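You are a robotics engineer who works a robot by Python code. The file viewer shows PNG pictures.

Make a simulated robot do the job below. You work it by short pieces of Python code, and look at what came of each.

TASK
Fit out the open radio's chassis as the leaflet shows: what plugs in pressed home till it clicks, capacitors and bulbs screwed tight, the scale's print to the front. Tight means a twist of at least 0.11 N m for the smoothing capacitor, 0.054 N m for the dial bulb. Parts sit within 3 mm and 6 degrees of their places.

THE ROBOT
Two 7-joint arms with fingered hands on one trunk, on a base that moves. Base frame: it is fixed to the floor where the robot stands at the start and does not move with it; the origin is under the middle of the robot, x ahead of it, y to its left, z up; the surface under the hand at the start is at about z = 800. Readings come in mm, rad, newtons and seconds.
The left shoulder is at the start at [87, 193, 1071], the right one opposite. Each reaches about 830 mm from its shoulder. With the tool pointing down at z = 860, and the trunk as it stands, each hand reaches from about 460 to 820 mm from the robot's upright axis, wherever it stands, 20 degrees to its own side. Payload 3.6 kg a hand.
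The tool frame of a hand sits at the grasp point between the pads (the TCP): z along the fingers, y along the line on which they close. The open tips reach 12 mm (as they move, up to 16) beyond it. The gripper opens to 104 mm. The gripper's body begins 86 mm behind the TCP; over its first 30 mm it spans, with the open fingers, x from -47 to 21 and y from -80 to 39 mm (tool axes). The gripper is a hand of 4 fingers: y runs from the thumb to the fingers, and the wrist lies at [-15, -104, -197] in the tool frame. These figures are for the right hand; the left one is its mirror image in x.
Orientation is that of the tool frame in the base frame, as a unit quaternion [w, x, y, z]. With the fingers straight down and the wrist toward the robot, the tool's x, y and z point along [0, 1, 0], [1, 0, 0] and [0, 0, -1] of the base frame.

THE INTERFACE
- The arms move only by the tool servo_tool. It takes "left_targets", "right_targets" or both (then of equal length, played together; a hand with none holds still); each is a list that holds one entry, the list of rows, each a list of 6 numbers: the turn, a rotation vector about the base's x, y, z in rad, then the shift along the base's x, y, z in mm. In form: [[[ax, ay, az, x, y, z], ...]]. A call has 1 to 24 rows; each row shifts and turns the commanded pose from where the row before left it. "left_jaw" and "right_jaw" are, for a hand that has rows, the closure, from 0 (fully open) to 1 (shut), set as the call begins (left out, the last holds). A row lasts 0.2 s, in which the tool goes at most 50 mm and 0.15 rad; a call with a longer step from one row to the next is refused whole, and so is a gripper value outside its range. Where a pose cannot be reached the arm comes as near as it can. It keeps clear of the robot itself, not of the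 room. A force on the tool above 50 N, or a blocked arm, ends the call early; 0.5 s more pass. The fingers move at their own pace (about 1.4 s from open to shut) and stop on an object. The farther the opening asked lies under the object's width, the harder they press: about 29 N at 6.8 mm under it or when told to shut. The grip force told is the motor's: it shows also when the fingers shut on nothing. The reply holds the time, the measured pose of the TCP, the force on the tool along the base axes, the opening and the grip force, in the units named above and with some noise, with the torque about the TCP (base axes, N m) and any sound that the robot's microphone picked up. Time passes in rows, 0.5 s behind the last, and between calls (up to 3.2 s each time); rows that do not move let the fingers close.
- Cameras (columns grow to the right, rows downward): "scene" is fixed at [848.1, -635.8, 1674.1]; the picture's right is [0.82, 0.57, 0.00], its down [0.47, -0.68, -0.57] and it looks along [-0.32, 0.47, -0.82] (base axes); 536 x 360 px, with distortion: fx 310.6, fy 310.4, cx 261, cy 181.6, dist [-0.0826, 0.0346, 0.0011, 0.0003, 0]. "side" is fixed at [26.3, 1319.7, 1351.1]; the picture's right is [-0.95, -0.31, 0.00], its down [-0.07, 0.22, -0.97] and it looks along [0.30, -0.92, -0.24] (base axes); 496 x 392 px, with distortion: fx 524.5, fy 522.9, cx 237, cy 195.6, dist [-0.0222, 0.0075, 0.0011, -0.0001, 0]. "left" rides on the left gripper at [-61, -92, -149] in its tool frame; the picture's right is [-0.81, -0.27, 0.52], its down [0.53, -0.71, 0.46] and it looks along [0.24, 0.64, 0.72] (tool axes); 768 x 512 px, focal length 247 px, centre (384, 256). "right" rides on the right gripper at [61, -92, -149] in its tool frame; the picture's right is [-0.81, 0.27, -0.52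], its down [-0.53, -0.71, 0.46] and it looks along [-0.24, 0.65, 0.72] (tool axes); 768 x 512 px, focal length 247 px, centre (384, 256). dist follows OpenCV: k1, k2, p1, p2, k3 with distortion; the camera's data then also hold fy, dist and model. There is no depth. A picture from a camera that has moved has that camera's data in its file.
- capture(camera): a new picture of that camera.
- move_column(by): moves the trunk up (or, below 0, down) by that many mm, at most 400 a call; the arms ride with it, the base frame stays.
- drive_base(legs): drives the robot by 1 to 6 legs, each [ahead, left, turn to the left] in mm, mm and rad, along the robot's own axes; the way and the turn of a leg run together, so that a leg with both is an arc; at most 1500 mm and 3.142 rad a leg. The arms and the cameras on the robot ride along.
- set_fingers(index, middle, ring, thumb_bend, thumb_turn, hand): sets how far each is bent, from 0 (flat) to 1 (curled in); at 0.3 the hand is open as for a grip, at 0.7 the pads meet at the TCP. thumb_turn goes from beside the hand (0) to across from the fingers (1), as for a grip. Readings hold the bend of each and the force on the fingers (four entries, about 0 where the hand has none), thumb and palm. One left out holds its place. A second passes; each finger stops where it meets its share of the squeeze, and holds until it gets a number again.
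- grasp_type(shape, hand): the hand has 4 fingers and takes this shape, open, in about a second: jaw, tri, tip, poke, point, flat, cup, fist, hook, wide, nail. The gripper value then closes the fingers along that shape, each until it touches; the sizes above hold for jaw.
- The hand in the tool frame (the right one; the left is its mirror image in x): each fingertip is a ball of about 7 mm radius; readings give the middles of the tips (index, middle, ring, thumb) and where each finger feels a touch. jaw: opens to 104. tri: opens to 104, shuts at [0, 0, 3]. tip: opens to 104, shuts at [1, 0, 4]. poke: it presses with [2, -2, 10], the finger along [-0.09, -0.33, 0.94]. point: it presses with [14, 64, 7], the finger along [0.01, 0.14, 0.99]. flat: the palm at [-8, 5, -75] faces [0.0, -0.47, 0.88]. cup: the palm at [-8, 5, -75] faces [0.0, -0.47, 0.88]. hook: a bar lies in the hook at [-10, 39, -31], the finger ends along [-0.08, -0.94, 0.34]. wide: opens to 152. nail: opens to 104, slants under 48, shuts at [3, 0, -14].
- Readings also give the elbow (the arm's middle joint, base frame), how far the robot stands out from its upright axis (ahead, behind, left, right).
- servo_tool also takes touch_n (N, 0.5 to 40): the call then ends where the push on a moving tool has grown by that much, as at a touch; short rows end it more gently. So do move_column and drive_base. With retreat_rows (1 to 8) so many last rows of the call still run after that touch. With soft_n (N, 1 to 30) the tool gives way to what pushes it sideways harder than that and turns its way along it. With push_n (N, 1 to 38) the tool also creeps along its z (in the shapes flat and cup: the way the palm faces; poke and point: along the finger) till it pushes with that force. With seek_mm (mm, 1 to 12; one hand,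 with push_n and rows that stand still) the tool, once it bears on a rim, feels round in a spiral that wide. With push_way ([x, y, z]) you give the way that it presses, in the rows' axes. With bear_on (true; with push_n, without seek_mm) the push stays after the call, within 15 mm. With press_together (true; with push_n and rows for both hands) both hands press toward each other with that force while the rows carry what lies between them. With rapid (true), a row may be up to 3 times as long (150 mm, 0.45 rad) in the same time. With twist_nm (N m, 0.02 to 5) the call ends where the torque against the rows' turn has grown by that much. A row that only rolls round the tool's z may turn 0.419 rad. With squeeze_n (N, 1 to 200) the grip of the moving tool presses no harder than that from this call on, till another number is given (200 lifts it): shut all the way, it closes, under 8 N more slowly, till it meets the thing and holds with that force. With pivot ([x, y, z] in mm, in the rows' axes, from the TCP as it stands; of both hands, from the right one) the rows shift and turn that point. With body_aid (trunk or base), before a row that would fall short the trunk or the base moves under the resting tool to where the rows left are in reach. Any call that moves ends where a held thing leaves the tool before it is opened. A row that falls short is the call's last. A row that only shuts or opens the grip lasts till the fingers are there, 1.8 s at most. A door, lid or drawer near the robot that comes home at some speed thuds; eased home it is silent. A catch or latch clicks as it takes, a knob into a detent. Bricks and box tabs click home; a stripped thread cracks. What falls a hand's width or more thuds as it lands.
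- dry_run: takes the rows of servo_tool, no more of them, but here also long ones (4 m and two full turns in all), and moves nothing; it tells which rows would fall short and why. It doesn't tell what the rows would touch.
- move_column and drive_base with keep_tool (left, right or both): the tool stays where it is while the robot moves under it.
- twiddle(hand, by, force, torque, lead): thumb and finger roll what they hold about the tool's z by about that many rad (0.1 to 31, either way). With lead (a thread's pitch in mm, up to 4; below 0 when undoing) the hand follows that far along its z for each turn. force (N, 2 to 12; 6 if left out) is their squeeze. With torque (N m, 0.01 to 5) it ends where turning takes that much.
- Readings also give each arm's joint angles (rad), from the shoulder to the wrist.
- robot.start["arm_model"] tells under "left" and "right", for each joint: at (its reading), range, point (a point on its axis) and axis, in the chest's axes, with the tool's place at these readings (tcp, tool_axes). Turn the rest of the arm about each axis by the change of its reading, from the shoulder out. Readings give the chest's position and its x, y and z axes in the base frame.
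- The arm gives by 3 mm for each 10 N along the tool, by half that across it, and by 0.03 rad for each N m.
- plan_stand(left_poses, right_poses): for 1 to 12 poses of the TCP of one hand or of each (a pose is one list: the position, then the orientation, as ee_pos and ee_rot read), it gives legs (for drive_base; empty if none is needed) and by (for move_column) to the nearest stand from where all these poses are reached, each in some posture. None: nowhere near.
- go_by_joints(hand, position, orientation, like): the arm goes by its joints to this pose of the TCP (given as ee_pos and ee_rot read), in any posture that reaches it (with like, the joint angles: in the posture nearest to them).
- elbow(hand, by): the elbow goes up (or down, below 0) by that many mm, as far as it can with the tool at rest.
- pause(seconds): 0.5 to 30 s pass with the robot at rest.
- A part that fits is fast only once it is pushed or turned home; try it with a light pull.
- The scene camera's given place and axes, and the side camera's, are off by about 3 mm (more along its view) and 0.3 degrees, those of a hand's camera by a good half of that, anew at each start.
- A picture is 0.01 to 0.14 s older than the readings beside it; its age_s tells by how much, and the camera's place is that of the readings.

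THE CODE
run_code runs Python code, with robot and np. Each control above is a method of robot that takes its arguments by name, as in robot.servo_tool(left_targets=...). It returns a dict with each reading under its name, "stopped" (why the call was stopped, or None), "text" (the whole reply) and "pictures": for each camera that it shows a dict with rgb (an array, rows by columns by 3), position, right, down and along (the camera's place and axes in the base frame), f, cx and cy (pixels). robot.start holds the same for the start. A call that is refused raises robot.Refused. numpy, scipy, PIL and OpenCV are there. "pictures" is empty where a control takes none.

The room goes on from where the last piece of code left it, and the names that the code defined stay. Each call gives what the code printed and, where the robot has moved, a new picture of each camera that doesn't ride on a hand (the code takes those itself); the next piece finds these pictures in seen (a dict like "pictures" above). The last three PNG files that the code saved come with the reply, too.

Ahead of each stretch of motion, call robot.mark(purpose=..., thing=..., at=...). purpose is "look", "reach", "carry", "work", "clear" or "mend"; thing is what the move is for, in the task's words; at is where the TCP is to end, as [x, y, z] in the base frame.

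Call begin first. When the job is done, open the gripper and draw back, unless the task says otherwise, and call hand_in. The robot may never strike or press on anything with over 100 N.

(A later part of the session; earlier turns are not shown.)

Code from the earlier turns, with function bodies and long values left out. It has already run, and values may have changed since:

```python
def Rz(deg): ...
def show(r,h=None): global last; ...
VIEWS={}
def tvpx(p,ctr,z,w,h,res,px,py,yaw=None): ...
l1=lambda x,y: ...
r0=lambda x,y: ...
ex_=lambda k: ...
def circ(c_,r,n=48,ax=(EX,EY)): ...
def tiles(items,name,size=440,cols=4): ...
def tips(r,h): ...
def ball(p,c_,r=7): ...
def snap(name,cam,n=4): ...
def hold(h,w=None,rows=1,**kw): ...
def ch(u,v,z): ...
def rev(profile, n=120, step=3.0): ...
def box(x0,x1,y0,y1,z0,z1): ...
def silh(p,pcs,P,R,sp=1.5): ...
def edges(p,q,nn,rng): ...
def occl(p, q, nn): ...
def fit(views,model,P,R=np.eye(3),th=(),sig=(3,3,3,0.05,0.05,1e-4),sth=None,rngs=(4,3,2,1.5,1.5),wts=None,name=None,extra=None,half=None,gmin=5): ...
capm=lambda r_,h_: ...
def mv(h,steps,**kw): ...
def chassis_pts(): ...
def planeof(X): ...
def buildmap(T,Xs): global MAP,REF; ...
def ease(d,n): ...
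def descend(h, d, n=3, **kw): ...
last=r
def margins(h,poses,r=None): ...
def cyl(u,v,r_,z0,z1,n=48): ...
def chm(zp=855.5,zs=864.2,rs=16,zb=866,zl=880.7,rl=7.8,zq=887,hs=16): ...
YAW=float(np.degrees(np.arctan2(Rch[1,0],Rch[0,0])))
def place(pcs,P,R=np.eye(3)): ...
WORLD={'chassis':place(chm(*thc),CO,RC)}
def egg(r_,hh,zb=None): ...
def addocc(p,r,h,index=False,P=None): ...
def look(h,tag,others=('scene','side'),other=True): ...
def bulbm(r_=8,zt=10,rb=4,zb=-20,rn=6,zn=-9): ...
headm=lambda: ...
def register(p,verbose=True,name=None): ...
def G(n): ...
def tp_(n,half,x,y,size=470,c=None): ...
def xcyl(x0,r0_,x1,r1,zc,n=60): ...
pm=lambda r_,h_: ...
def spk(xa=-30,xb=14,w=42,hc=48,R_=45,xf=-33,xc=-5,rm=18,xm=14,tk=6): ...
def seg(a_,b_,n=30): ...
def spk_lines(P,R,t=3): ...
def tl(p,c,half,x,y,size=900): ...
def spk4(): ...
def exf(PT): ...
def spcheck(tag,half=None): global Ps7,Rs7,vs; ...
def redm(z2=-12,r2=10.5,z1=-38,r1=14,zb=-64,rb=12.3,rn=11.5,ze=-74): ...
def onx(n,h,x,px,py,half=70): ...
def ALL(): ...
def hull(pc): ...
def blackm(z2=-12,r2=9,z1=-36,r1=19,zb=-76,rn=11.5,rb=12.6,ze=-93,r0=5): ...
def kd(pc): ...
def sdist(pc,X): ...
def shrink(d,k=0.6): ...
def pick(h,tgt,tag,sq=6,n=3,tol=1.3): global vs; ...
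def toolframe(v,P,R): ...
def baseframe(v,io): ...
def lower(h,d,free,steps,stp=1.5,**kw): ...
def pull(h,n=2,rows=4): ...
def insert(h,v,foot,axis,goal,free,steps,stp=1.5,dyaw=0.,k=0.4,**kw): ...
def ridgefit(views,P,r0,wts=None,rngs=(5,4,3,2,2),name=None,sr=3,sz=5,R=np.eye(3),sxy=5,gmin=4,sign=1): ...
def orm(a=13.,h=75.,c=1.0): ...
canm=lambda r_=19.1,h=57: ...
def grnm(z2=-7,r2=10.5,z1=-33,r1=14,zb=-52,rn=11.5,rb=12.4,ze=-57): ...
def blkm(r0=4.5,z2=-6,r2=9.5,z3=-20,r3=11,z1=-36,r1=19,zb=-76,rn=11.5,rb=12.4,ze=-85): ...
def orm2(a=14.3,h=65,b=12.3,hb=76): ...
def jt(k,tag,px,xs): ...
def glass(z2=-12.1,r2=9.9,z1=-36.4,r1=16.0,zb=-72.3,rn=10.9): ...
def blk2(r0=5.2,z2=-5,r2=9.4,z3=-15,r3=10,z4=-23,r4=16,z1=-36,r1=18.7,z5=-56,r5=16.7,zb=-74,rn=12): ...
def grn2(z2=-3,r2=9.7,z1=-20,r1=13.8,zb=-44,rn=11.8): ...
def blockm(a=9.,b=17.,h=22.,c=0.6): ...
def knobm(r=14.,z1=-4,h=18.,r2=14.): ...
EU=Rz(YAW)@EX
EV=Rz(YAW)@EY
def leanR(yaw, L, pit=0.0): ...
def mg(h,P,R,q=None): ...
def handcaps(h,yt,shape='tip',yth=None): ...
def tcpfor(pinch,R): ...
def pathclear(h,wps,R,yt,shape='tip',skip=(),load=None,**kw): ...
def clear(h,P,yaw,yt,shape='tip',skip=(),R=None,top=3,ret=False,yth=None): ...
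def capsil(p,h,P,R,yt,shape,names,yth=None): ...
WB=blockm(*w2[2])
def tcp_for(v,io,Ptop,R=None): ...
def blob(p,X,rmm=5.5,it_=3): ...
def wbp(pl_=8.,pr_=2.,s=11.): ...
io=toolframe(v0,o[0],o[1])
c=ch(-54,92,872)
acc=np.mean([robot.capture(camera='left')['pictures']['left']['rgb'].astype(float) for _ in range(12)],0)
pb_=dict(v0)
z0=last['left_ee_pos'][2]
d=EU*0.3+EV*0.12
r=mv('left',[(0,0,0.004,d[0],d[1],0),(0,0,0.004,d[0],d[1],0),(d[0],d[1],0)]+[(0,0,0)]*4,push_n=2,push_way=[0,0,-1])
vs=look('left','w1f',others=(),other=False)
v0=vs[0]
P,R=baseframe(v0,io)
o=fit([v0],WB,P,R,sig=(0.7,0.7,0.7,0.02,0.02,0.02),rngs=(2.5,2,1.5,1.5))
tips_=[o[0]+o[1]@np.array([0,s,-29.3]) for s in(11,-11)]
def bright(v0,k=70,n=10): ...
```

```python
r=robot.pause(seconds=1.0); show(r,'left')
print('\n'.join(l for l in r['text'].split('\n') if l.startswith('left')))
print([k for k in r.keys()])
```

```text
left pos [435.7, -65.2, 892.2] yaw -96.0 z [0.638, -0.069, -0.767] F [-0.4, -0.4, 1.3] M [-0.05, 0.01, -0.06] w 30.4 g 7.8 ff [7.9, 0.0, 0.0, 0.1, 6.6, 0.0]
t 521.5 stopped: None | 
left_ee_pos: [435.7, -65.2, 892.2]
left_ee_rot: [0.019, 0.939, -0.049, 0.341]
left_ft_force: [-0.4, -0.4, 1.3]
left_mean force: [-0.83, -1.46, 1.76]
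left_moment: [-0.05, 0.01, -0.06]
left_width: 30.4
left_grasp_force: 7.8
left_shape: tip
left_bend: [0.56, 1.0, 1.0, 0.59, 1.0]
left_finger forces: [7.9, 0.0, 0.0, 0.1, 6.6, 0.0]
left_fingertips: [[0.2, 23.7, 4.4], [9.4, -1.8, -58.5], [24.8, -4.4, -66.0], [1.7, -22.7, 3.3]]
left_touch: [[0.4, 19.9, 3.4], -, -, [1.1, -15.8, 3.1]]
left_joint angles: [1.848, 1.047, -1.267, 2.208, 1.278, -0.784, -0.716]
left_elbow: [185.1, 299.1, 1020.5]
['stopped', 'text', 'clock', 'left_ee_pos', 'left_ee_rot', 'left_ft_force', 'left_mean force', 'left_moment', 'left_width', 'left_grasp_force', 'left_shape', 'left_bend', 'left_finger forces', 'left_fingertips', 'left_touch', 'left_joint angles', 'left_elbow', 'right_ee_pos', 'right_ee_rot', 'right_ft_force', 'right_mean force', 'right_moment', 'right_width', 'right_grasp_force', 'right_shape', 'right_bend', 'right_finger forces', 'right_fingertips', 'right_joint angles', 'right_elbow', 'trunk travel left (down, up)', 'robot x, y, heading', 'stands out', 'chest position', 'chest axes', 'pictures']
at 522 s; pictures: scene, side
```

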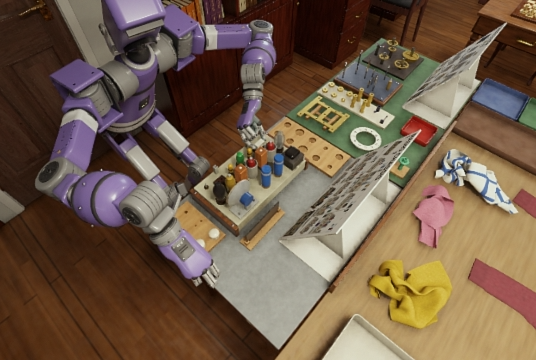

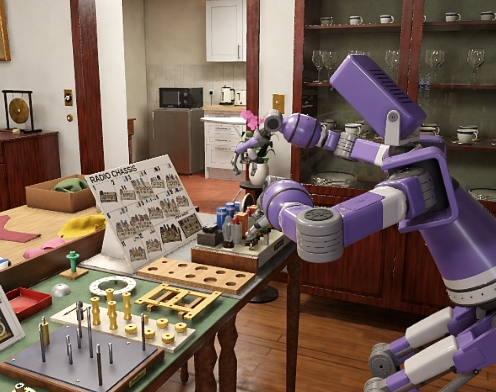

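```python
z0=last['left_ee_pos'][2]; d=EU*-1.2+EV*0.3
r=mv('left',[(0,0,1.8),(d[0],d[1],0.2),(0,0,-0.4)]+[(0,0,-1.2)]*12,touch_n=3)
print('sank',z0-r['left_ee_pos'][2])
vs=look('left','w1g',others=(),other=False); v0=vs[0]
P,R=baseframe(v0,io)
o=fit([v0],WB,P,R,sig=(0.7,0.7,0.7,0.02,0.02,0.02),rngs=(2.5,2,1.5,1.5))
tips_=[o[0]+o[1]@np.array([0,s,-29.3]) for s in(11,-11)]
for t_ in tips_: print((t_-ch(0,0,0))@Rz(YAW))
tiles([(v0,c,36,None),(bright(v0),c,30,None)],'b.png',900,2)
```

```text
left pos [435.0, -65.6, 894.6] yaw -96.0 z [0.64, -0.07, -0.765] F [0.4, -0.9, 1.2] M [0.01, 0.03, -0.01] w 30.0 g 7.9 ff [7.7, 0.0, 0.0, 0.1, 7.7, 0.0]
t 523.1 stopped: stopped in row 5 (left hand): the force on the tool changed by as much as was asked; the commanded pose now lies on the row's line, as far along as the tool got | left joints allow a turn about the tool's z of: [4.014, -3.142] / stopped in row 5 (left hand): the force on the tool changed by as much as was asked; the commanded pose now lies on the row's line, as far along as the tool got
sank -2.3999999999999773
reg left TCP true [435.57 -65.01 894.8 ] d [0.57 0.59 0.2 ] toolz [0.638, -0.069, -0.767] yaw -96.0
P [438.01 -65.24 898.97] axis [0.009, -0.009, 1.0] yaw -7.2 th [] sd [0.44 0.42 0.3 ] [0.69 0.99 0.96] []
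[-53.75 105.2  869.75]
[-53.85  83.2  869.59]
at 523 s; pictures: scene, side, b.png
```

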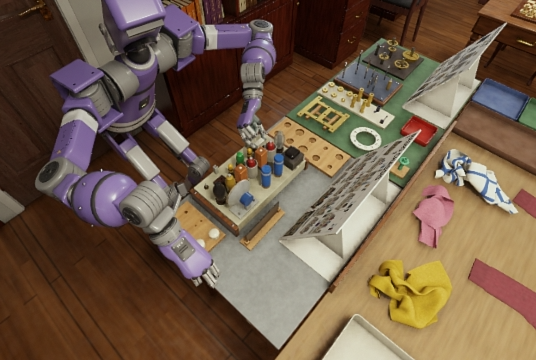

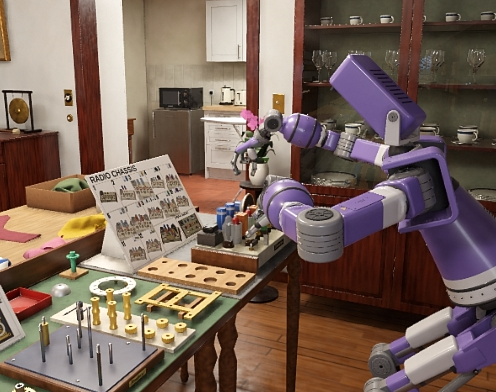

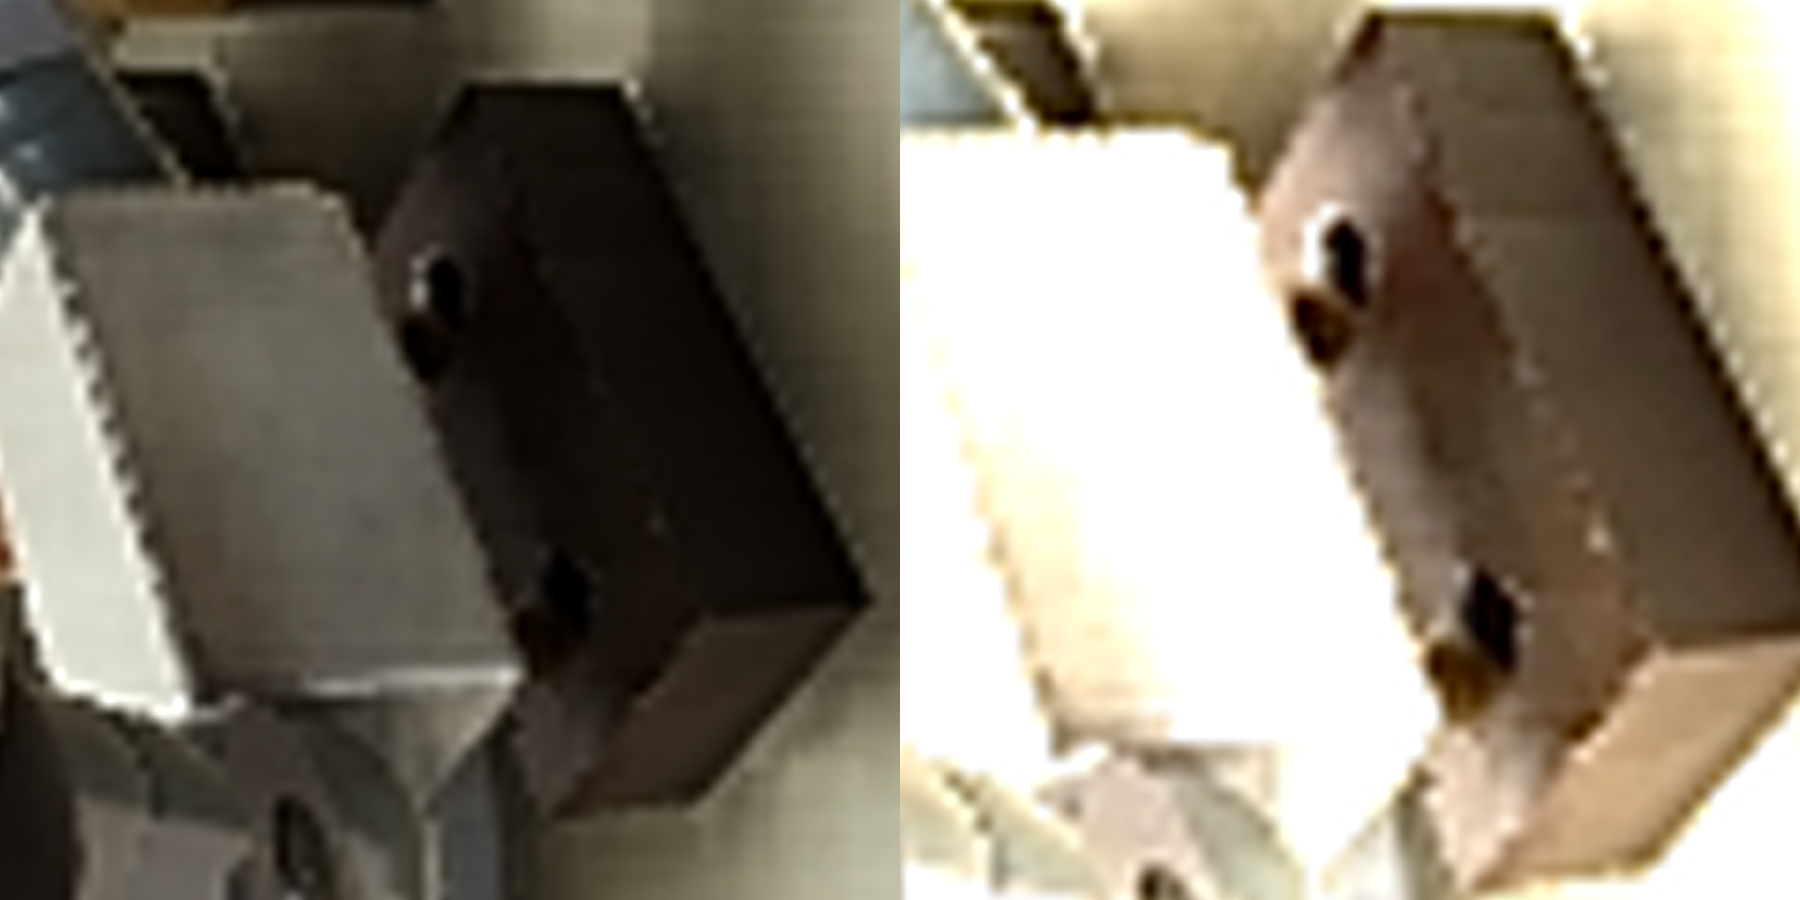

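```python
r=robot.pause(seconds=1.0); print(r['left_mean force'],r['left_touch'],r['left_fingertips'])
for n in('w1ch','w1dh','w1eh','w1fh','w1gh'):
    rd=VIEWS[n]['read']; print(n,rd['left_touch'],rd['left_fingertips'][0],rd['left_fingertips'][3],rd.get('left_mean force'))
q=bright(v0)
tiles([(q,c,30,np.vstack([circ(ch(-54,v,867.3),2.7) for v in(81,103)]+[circ(t_,2.1) for t_ in tips_])),(G('w1dh'),c,30,None)],'b.png',900,2)
```

```text
[0.36, 0.11, 1.38] [[0.3, 17.4, 4.1], None, None, [1.8, -17.7, 3.1]] [[0.0, 23.4, 4.1], [9.4, -1.8, -58.5], [24.8, -4.4, -66.0], [0.6, -23.2, 3.0]]
w1ch [[-1.2, 19.7, 4.1], None, None, [0.4, -17.4, 3.7]] [-0.1, 23.1, 3.8] [0.3, -23.0, 3.2] None
w1dh [[0.9, 18.8, 4.3], None, None, [-1.3, -17.9, 2.4]] [1.6, 23.9, 3.9] [-1.1, -22.0, 2.3] None
w1eh [[0.7, 18.6, 4.4], None, None, [0.5, -16.5, 3.2]] [1.6, 23.9, 3.9] [1.7, -22.7, 3.3] None
w1fh [[0.7, 19.6, 4.1], None, None, [1.9, -16.7, 3.3]] [1.6, 23.9, 3.9] [1.7, -22.7, 3.3] [-0.67, -1.48, 2.25]
w1gh [[0.1, 17.7, 3.8], None, None, [0.7, -17.6, 2.4]] [0.0, 23.4, 4.1] [0.6, -23.2, 3.0] None
at 524 s; pictures: scene, side, b.png
```

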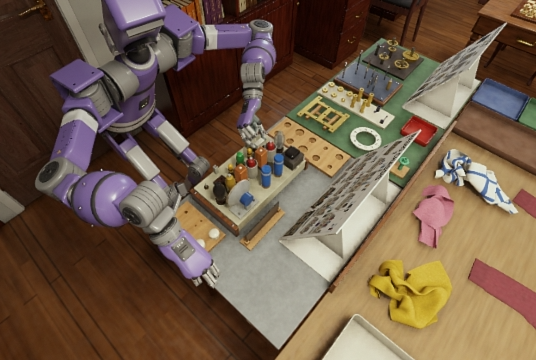

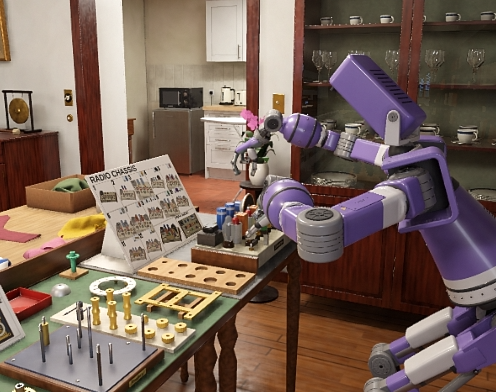

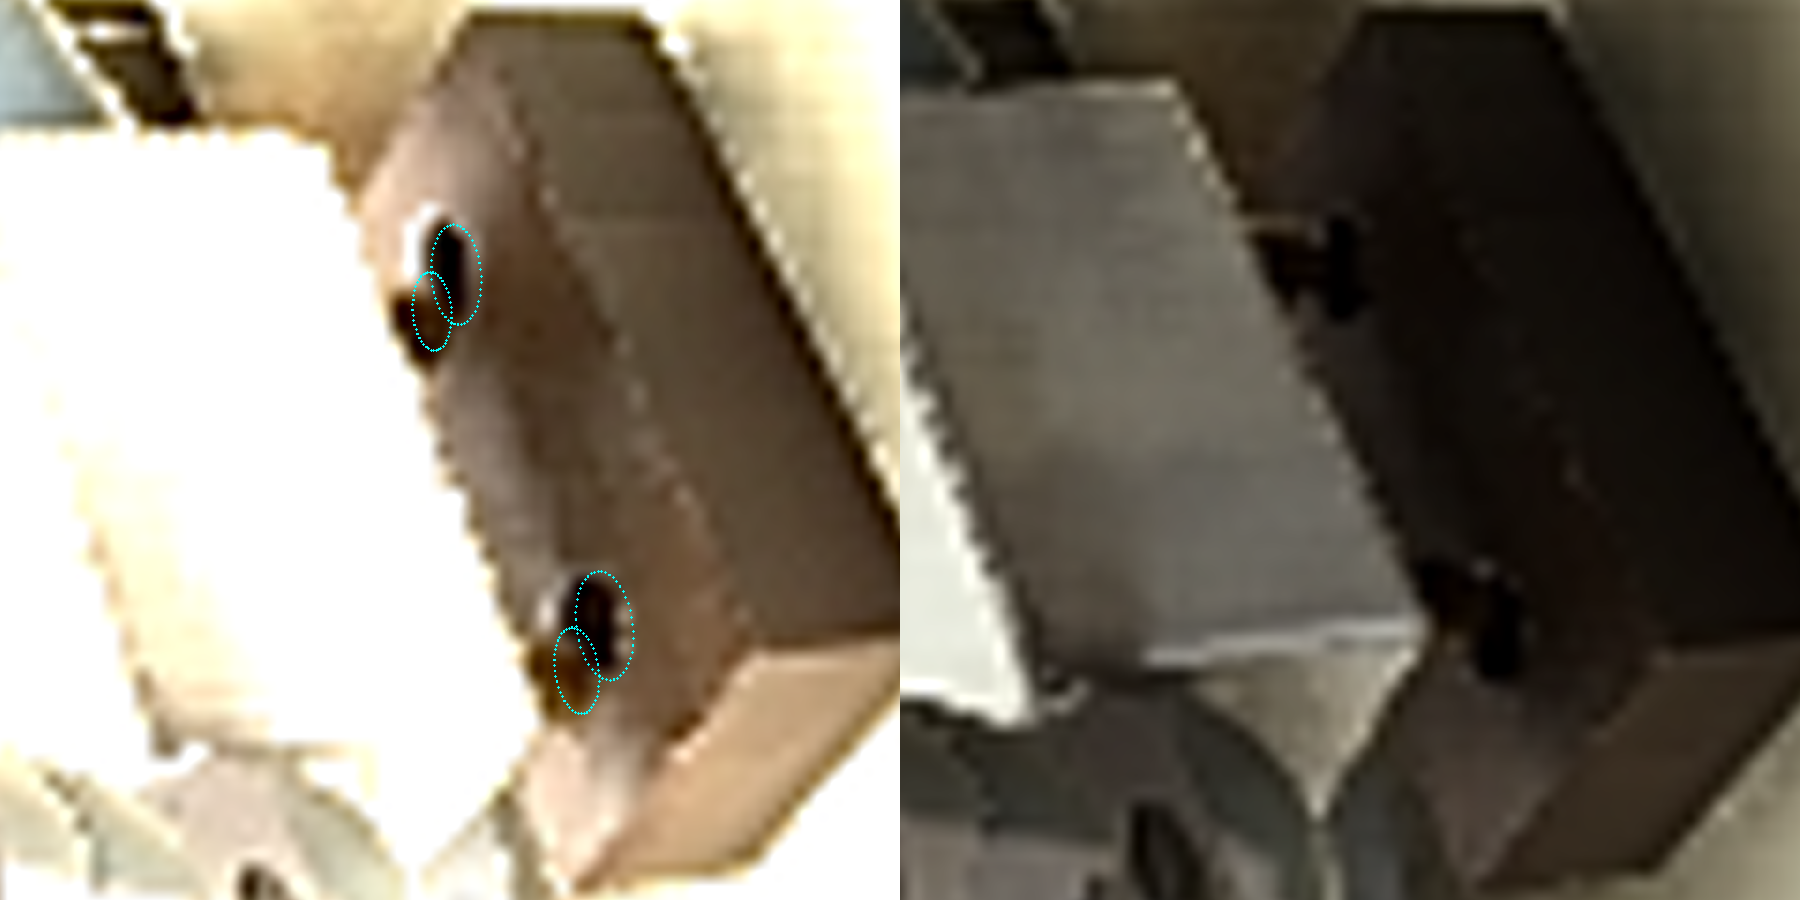

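```python
robot.mark(purpose='work',thing='white block',at=[435.5,-67,885])
d=EU*-0.55+EV*-2.2
r=mv('left',[(0,0,1.2),(d[0]*0.6,d[1]*0.6,0.3),(d[0]*0.4,d[1]*0.4,0)],squeeze_n=14,w=0)
vs=look('left','w1h',others=(),other=False); v0=vs[0]
P,R=baseframe(v0,io)
o=fit([v0],WB,P,R,sig=(0.7,0.7,0.7,0.02,0.02,0.02),rngs=(2.5,2,1.5,1.5))
tips_=[o[0]+o[1]@np.array([0,s,-29.3]) for s in(11,-11)]
for t_ in tips_: print((t_-ch(0,0,0))@Rz(YAW))
q=bright(v0,90)
tiles([(q,c,30,None),(q,c,30,np.vstack([seg(ch(-54,v,867.3),ch(-54,v,877),14) for v in(81,103)]+[circ(ch(-54,v,867.3),2.7) for v in(81,103)]))],'b.png',900,2)
```

```text
left pos [434.9, -67.0, 896.5] yaw -96.0 z [0.64, -0.07, -0.765] F [-0.5, -0.4, -0.2] M [0.01, 0.0, 0.03] w 30.1 g 14.2 ff [13.3, 0.1, 0.0, 0.0, 13.3, 0.0]
t 525.2 stopped: None | left joints allow a turn about the tool's z of: [4.014, -3.142]
reg left TCP true [434.72 -67.65 896.97] d [-0.18 -0.65  0.47] toolz [0.637, -0.07, -0.767] yaw -96.1
P [436.49 -68.12 900.35] axis [0.018, -0.016, 1.0] yaw -7.5 th [] sd [0.43 0.37 0.3 ] [0.71 0.96 0.95] []
[-55.14 102.34 871.2 ]
[-55.35  80.34 870.91]
at 525 s; pictures: scene, side, b.png
```

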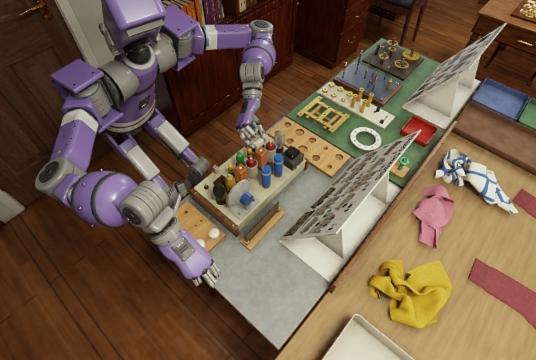

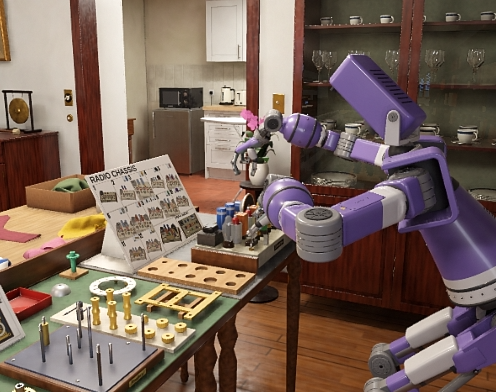

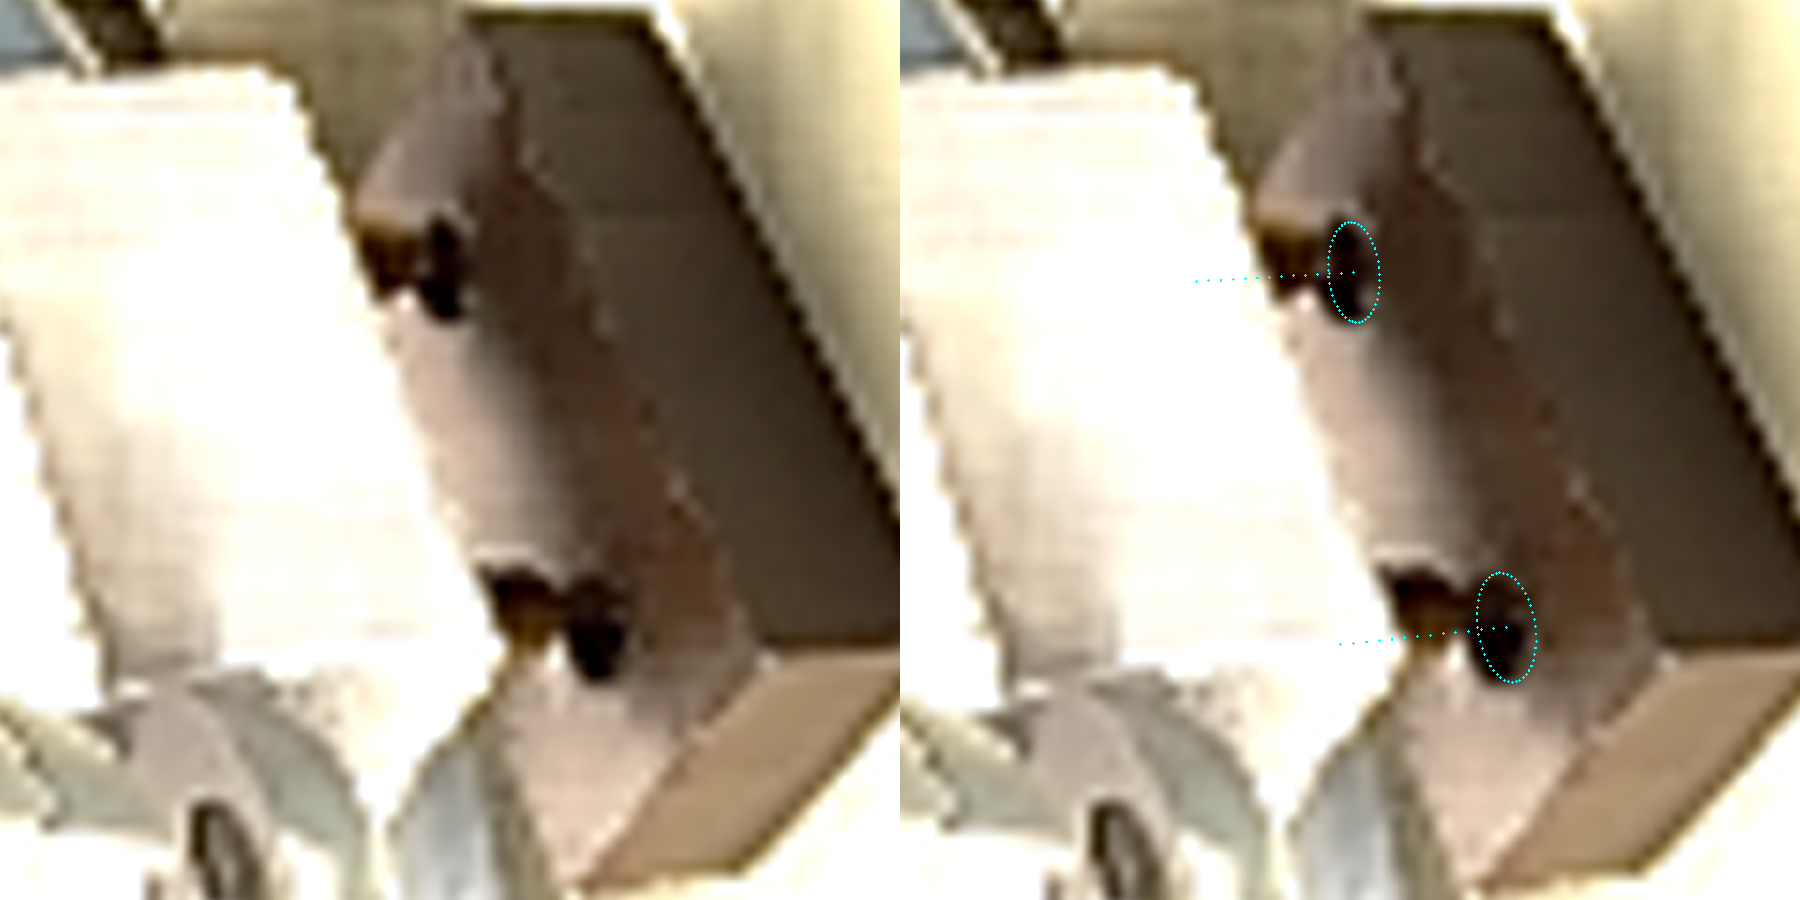

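```python
io=toolframe(v0,o[0],o[1]); z0=last['left_ee_pos'][2]; d=EU*1.0+EV*0.45
r=mv('left',[(d[0],d[1],-0.2),(0,0,-0.6)]+[(0,0,-1.2)]*14,touch_n=8)
print('sank',z0-r['left_ee_pos'][2])
vs=look('left','w1i',others=(),other=False); v0=vs[0]
P,R=baseframe(v0,io)
o=fit([v0],WB,P,R,sig=(0.7,0.7,1.0,0.02,0.02,0.02),rngs=(2.5,2,1.5,1.5))
tips_=[o[0]+o[1]@np.array([0,s,-29.3]) for s in(11,-11)]
for t_ in tips_: print((t_-ch(0,0,0))@Rz(YAW))
tiles([(v0,c,40,None),(bright(v0,90),c,30,None)],'b.png',900,2)
```

```text
left pos [434.6, -67.2, 890.3] yaw -96.1 z [0.64, -0.071, -0.765] F [-0.2, -0.2, 2.0] M [0.02, 0.0, -0.07] w 30.2 g 13.5 ff [13.7, 0.0, 0.0, 0.0, 13.2, 0.0]
t 528.1 stopped: stopped in row 12 (left hand): the force on the tool changed by as much as was asked; the commanded pose now lies on the row's line, as far along as the tool got | left joints allow a turn about the tool's z of: [4.014, -3.142] / stopped in row 12 (left hand): the force on the tool changed by as much as was asked; the commanded pose now lies on the row's line, as far along as the tool got
sank 6.2000000000000455
reg left TCP true [435.47 -67.21 891.19] d [ 0.87 -0.01  0.89] toolz [0.638, -0.07, -0.767] yaw -96.1
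P [437.48 -67.43 894.92] axis [0.022, -0.006, 1.0] yaw -7.5 th [] sd [0.44 0.43 0.31] [0.68 1.   0.93] []
[-54.32 102.83 865.66]
[-54.53  80.83 865.6 ]
at 528 s; pictures: scene, side, b.png
```

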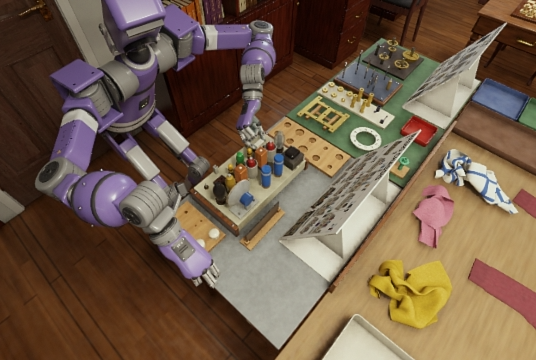

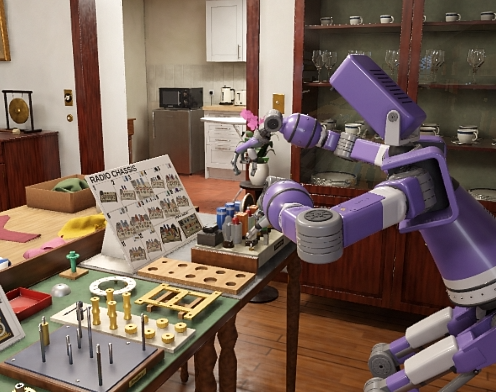

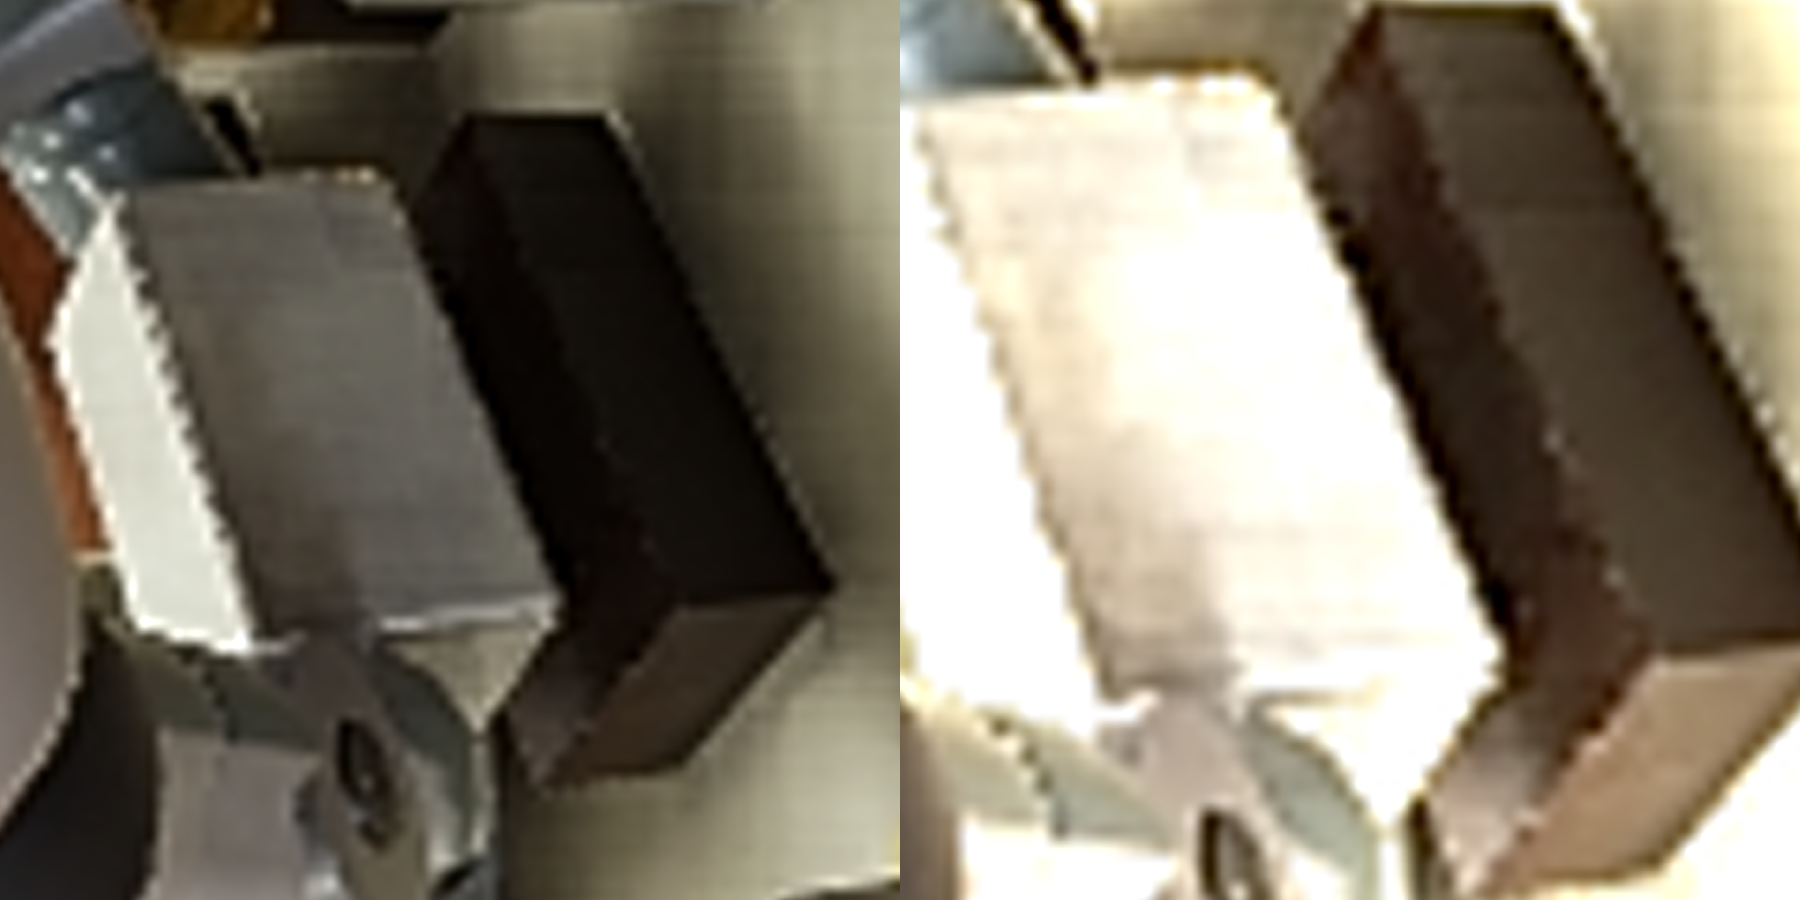

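```python
z0=last['left_ee_pos'][2]; piv=o[0]-v0['tcp']
r=mv('left',[(0,0,-0.007,0,0,0)]*3+[(0,0,0)]*7,push_n=11,push_way=[0,0,-1],pivot=[float(x) for x in piv],squeeze_n=18,w=0)
print('sank',z0-r['left_ee_pos'][2],r.get('left_mean force'),r['left_touch'])
vs=look('left','w1j',others=(),other=False); v0=vs[0]
P,R=baseframe(v0,io)
o=fit([v0],WB,P,R,sig=(0.7,0.7,1.5,0.02,0.02,0.02),rngs=(3,2.5,2,1.5,1.5))
tips_=[o[0]+o[1]@np.array([0,s,-21.3]) for s in(11,-11)]
for t_ in tips_: print('bottom',(t_-ch(0,0,0))@Rz(YAW))
tiles([(v0,c,40,None),(bright(v0,90),c,30,None)],'b.png',900,2)
```

```text
left pos [434.4, -67.8, 889.0] yaw -97.3 z [0.644, -0.084, -0.761] F [0.1, 0.8, 9.8] M [0.0, -0.03, 0.1] w 30.2 g 18.5 ff [17.3, 0.1, 0.1, 0.0, 18.6, 0.1]
t 530.3 stopped: None | left joints allow a turn about the tool's z of: [4.014, -3.316]
sank 1.2999999999999545 [-0.45, 1.27, 10.1] [[0.4, 17.4, 2.8], None, None, [0.2, -17.6, 3.4]]
reg left TCP true [435.02 -67.1  889.32] d [0.62 0.7  0.32] toolz [0.642, -0.084, -0.762] yaw -97.2
P [437.42 -67.2  894.46] axis [0.017, -0.001, 1.0] yaw -8.3 th [] sd [0.46 0.45 0.31] [0.69 0.99 0.93] []
bottom [-53.97 102.95 873.15]
bottom [-54.47  80.95 873.18]
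at 530 s; pictures: scene, side, b.png
```

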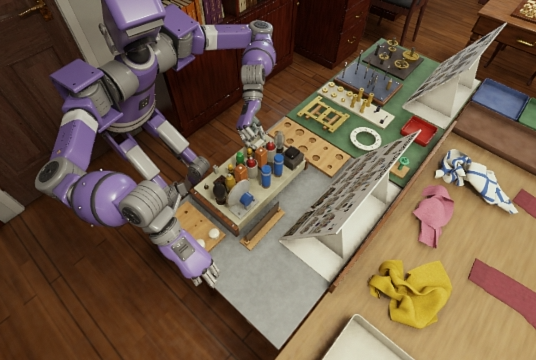

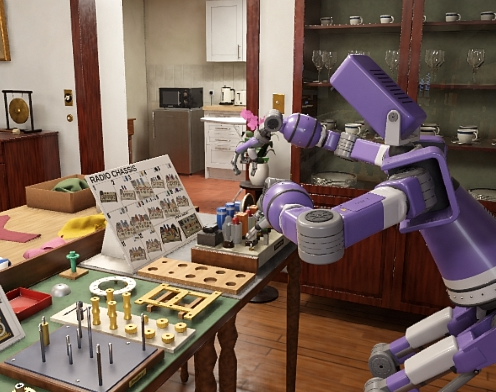

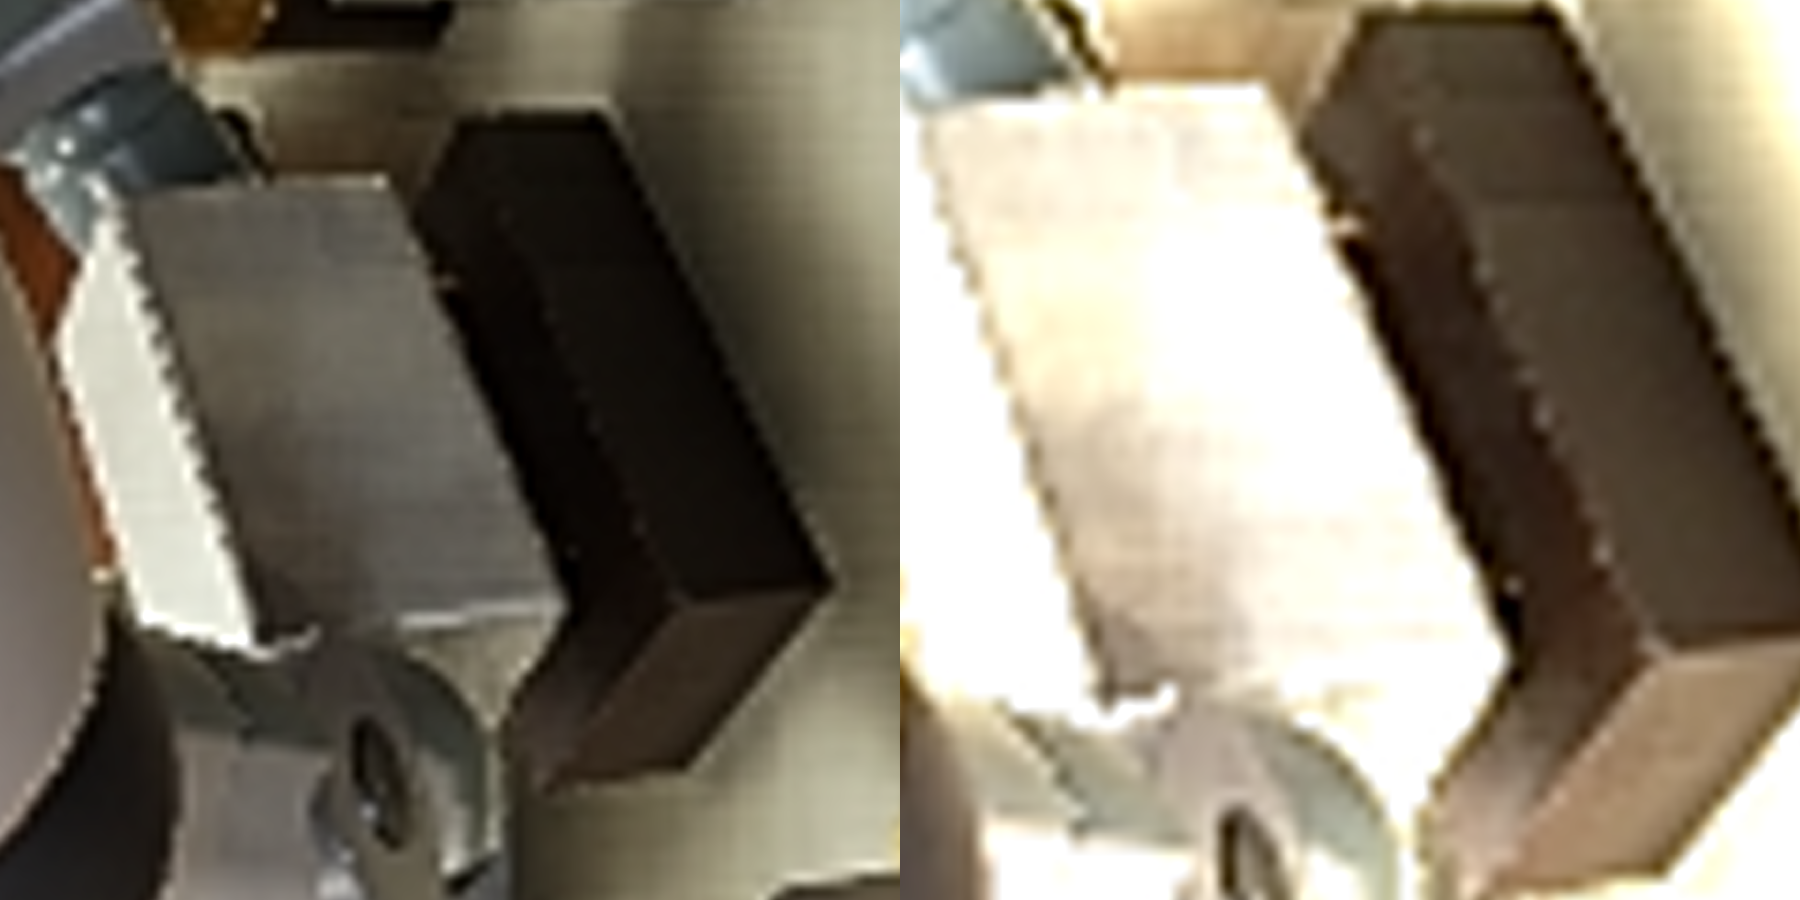

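```python
z0=last['left_ee_pos'][2]; piv=o[0]-v0['tcp']
r=mv('left',[(0,0,0.0035,0,0.15,0)]*3+[(0,0,0)]*9,push_n=17,push_way=[0,0,-1],pivot=[float(x) for x in piv],squeeze_n=25,w=0)
print('sank',z0-r['left_ee_pos'][2],r.get('left_mean force'),r['left_touch'],r['left_fingertips'])
vs=look('left','w1k',others=(),other=False); v0=vs[0]
P,R=baseframe(v0,io)
o=fit([v0],WB,P+[0,0,1.5],R,sig=(0.7,0.7,2,0.02,0.02,0.02),rngs=(4,3,2.5,2,1.5,1.5),name='a.png')
tips_=[o[0]+o[1]@np.array([0,s,-21.3]) for s in(11,-11)]
for t_ in tips_: print('bottom',(t_-ch(0,0,0))@Rz(YAW))
tiles([(v0,c,40,None),(bright(v0,90),c,30,None)],'b.png',900,2)
```

```text
left pos [432.5, -67.4, 883.0] yaw -96.5 z [0.646, -0.079, -0.759] F [-3.6, 3.0, 17.7] M [-0.03, -0.03, 0.09] w 28.8 g 24.9 ff [24.1, 0.0, 0.0, 0.0, 27.2, 0.0]
t 533.2 stopped: None | left joints allow a turn about the tool's z of: [4.014, -3.316] / heard: snap
sank 6.0 [-2.88, 2.98, 15.54] [[1.2, 17.9, 2.4], None, None, [2.0, -17.6, 2.9]] [[1.0, 22.2, 2.7], [9.4, -1.8, -58.5], [24.8, -4.4, -66.0], [2.1, -21.6, 3.4]]
reg left TCP true [434.35 -67.04 883.92] d [1.85 0.36 0.92] toolz [0.645, -0.081, -0.76] yaw -96.7
P [436.58 -67.27 890.47] axis [0.012, -0.01, 1.0] yaw -8.1 th [] sd [0.48 0.46 0.31] [0.68 1.   0.97] []
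bottom [-54.71 102.96 869.26]
bottom [-55.16  80.97 869.09]
at 533 s; pictures: scene, side, a.png, b.png
```

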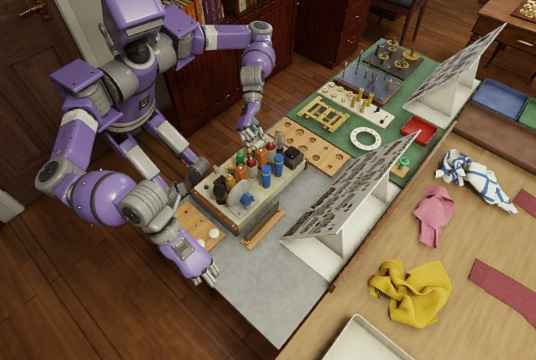

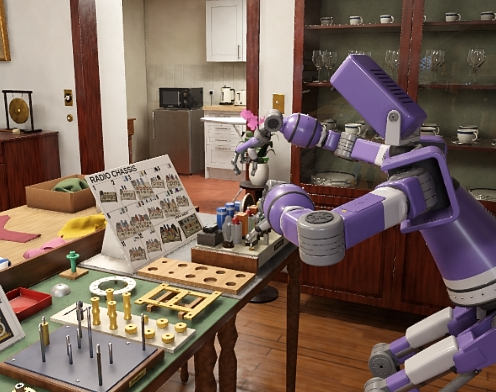

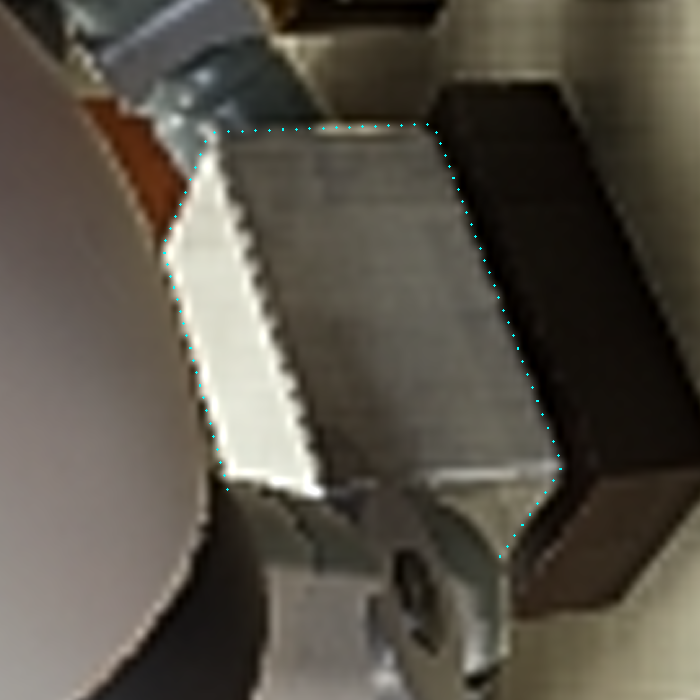

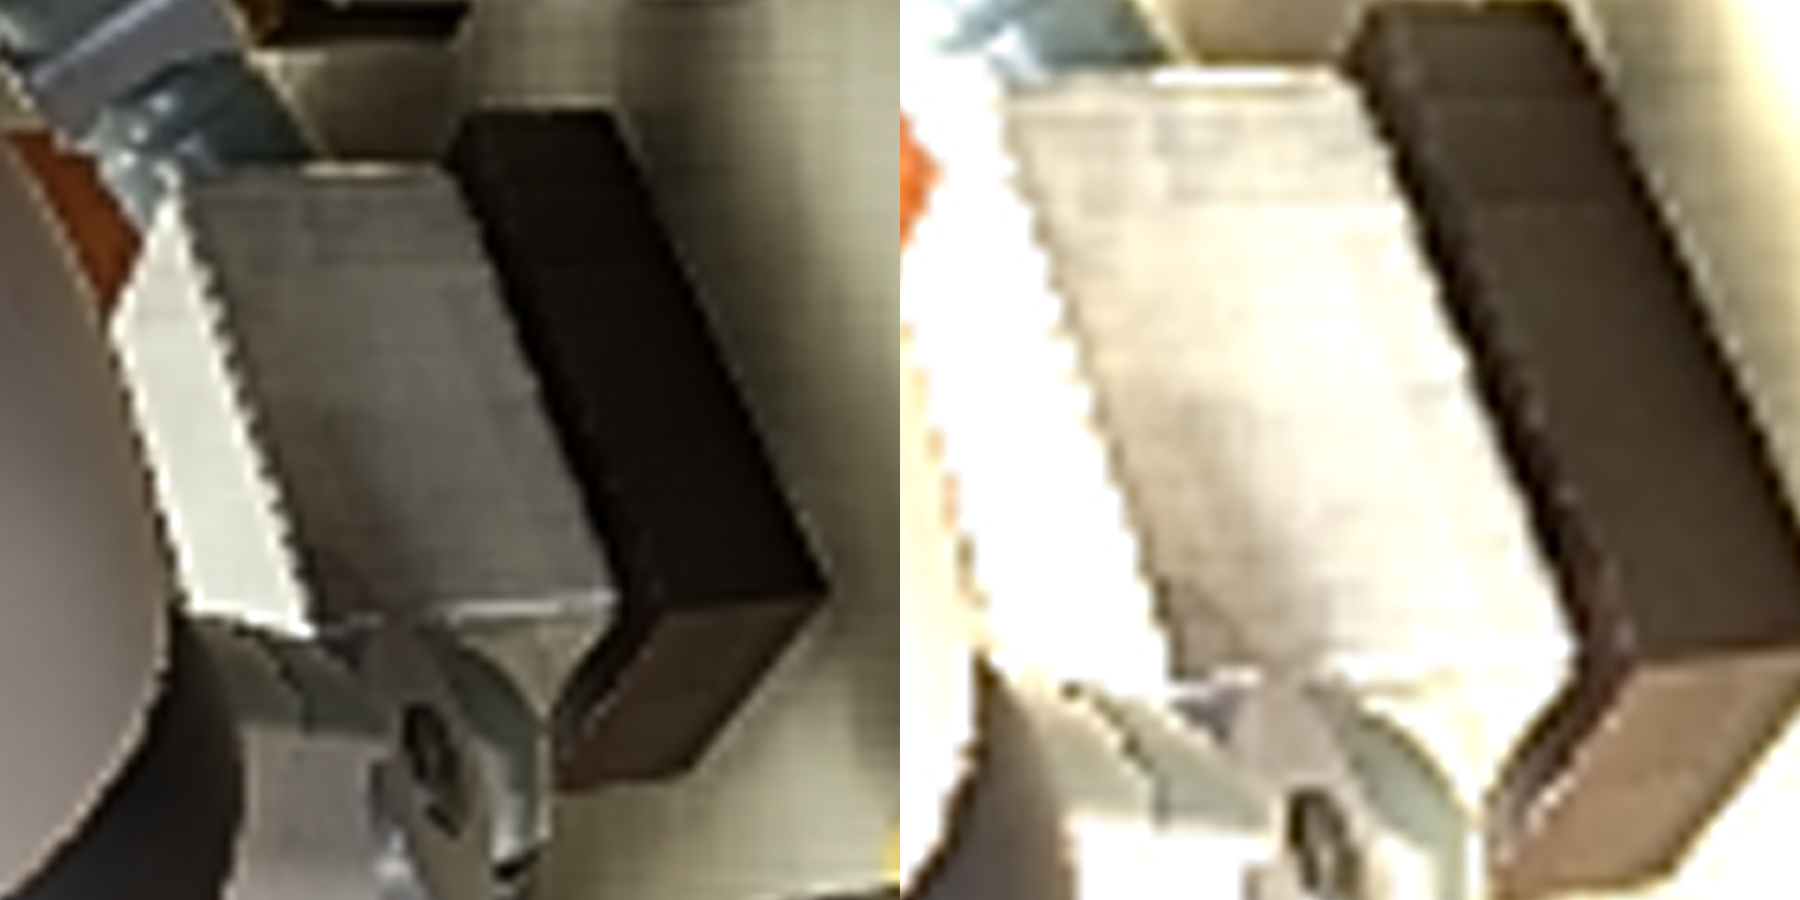

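```python
z0=last['left_ee_pos'][2]
r=mv('left',[(0,0,0)]*5,push_n=2,push_way=[0,0,1],squeeze_n=12,w=0)
print('rose',r['left_ee_pos'][2]-z0,r.get('left_mean force'),r['left_fingertips'])
vs=look('left','w1l',others=(),other=False); v0=vs[0]
o=fit([v0],WB,ch(-54,92,889.5),Rz(-7),sig=(0.3,0.3,2,0.02,0.02,0.02),rngs=(3,2.5,2,1.5,1.5),name='a.png')
WORLD['wbP']=place(WB,ch(-54,92,o[0][2]),Rz(-7))
clear('left',v0['tcp'],-97,26.5,R=v0['Rt'],skip=('wbP',))
```

```text
left pos [434.9, -66.1, 887.6] yaw -96.7 z [0.636, -0.078, -0.768] F [-1.1, 1.4, -6.5] M [0.0, 0.04, 0.0] w 29.0 g 12.5 ff [11.7, 0.1, 0.1, 0.1, 11.7, 0.1]
t 534.6 stopped: None | left joints allow a turn about the tool's z of: [4.014, -3.142]
rose 4.600000000000023 [-1.95, 0.17, -1.46] [[0.0, 22.8, 4.3], [9.4, -1.8, -58.5], [24.8, -4.4, -66.0], [-0.2, -23.2, 3.1]]
reg left TCP true [436.28 -66.89 887.86] d [ 1.38 -0.79  0.26] toolz [0.634, -0.078, -0.769] yaw -96.8
P [437.48 -67.03 891.14] axis [0.007, -0.006, 1.0] yaw -6.9 th [] sd [0.25 0.24 0.22] [0.69 1.01 0.92] []
  yaw -97 yt 26.5 [(1.6, 'bulb1', 'index'), (6.9, 'chassis', 'index'), (15.6, 'shaftL', 'thumb')]
at 535 s; pictures: scene, side, a.png
```

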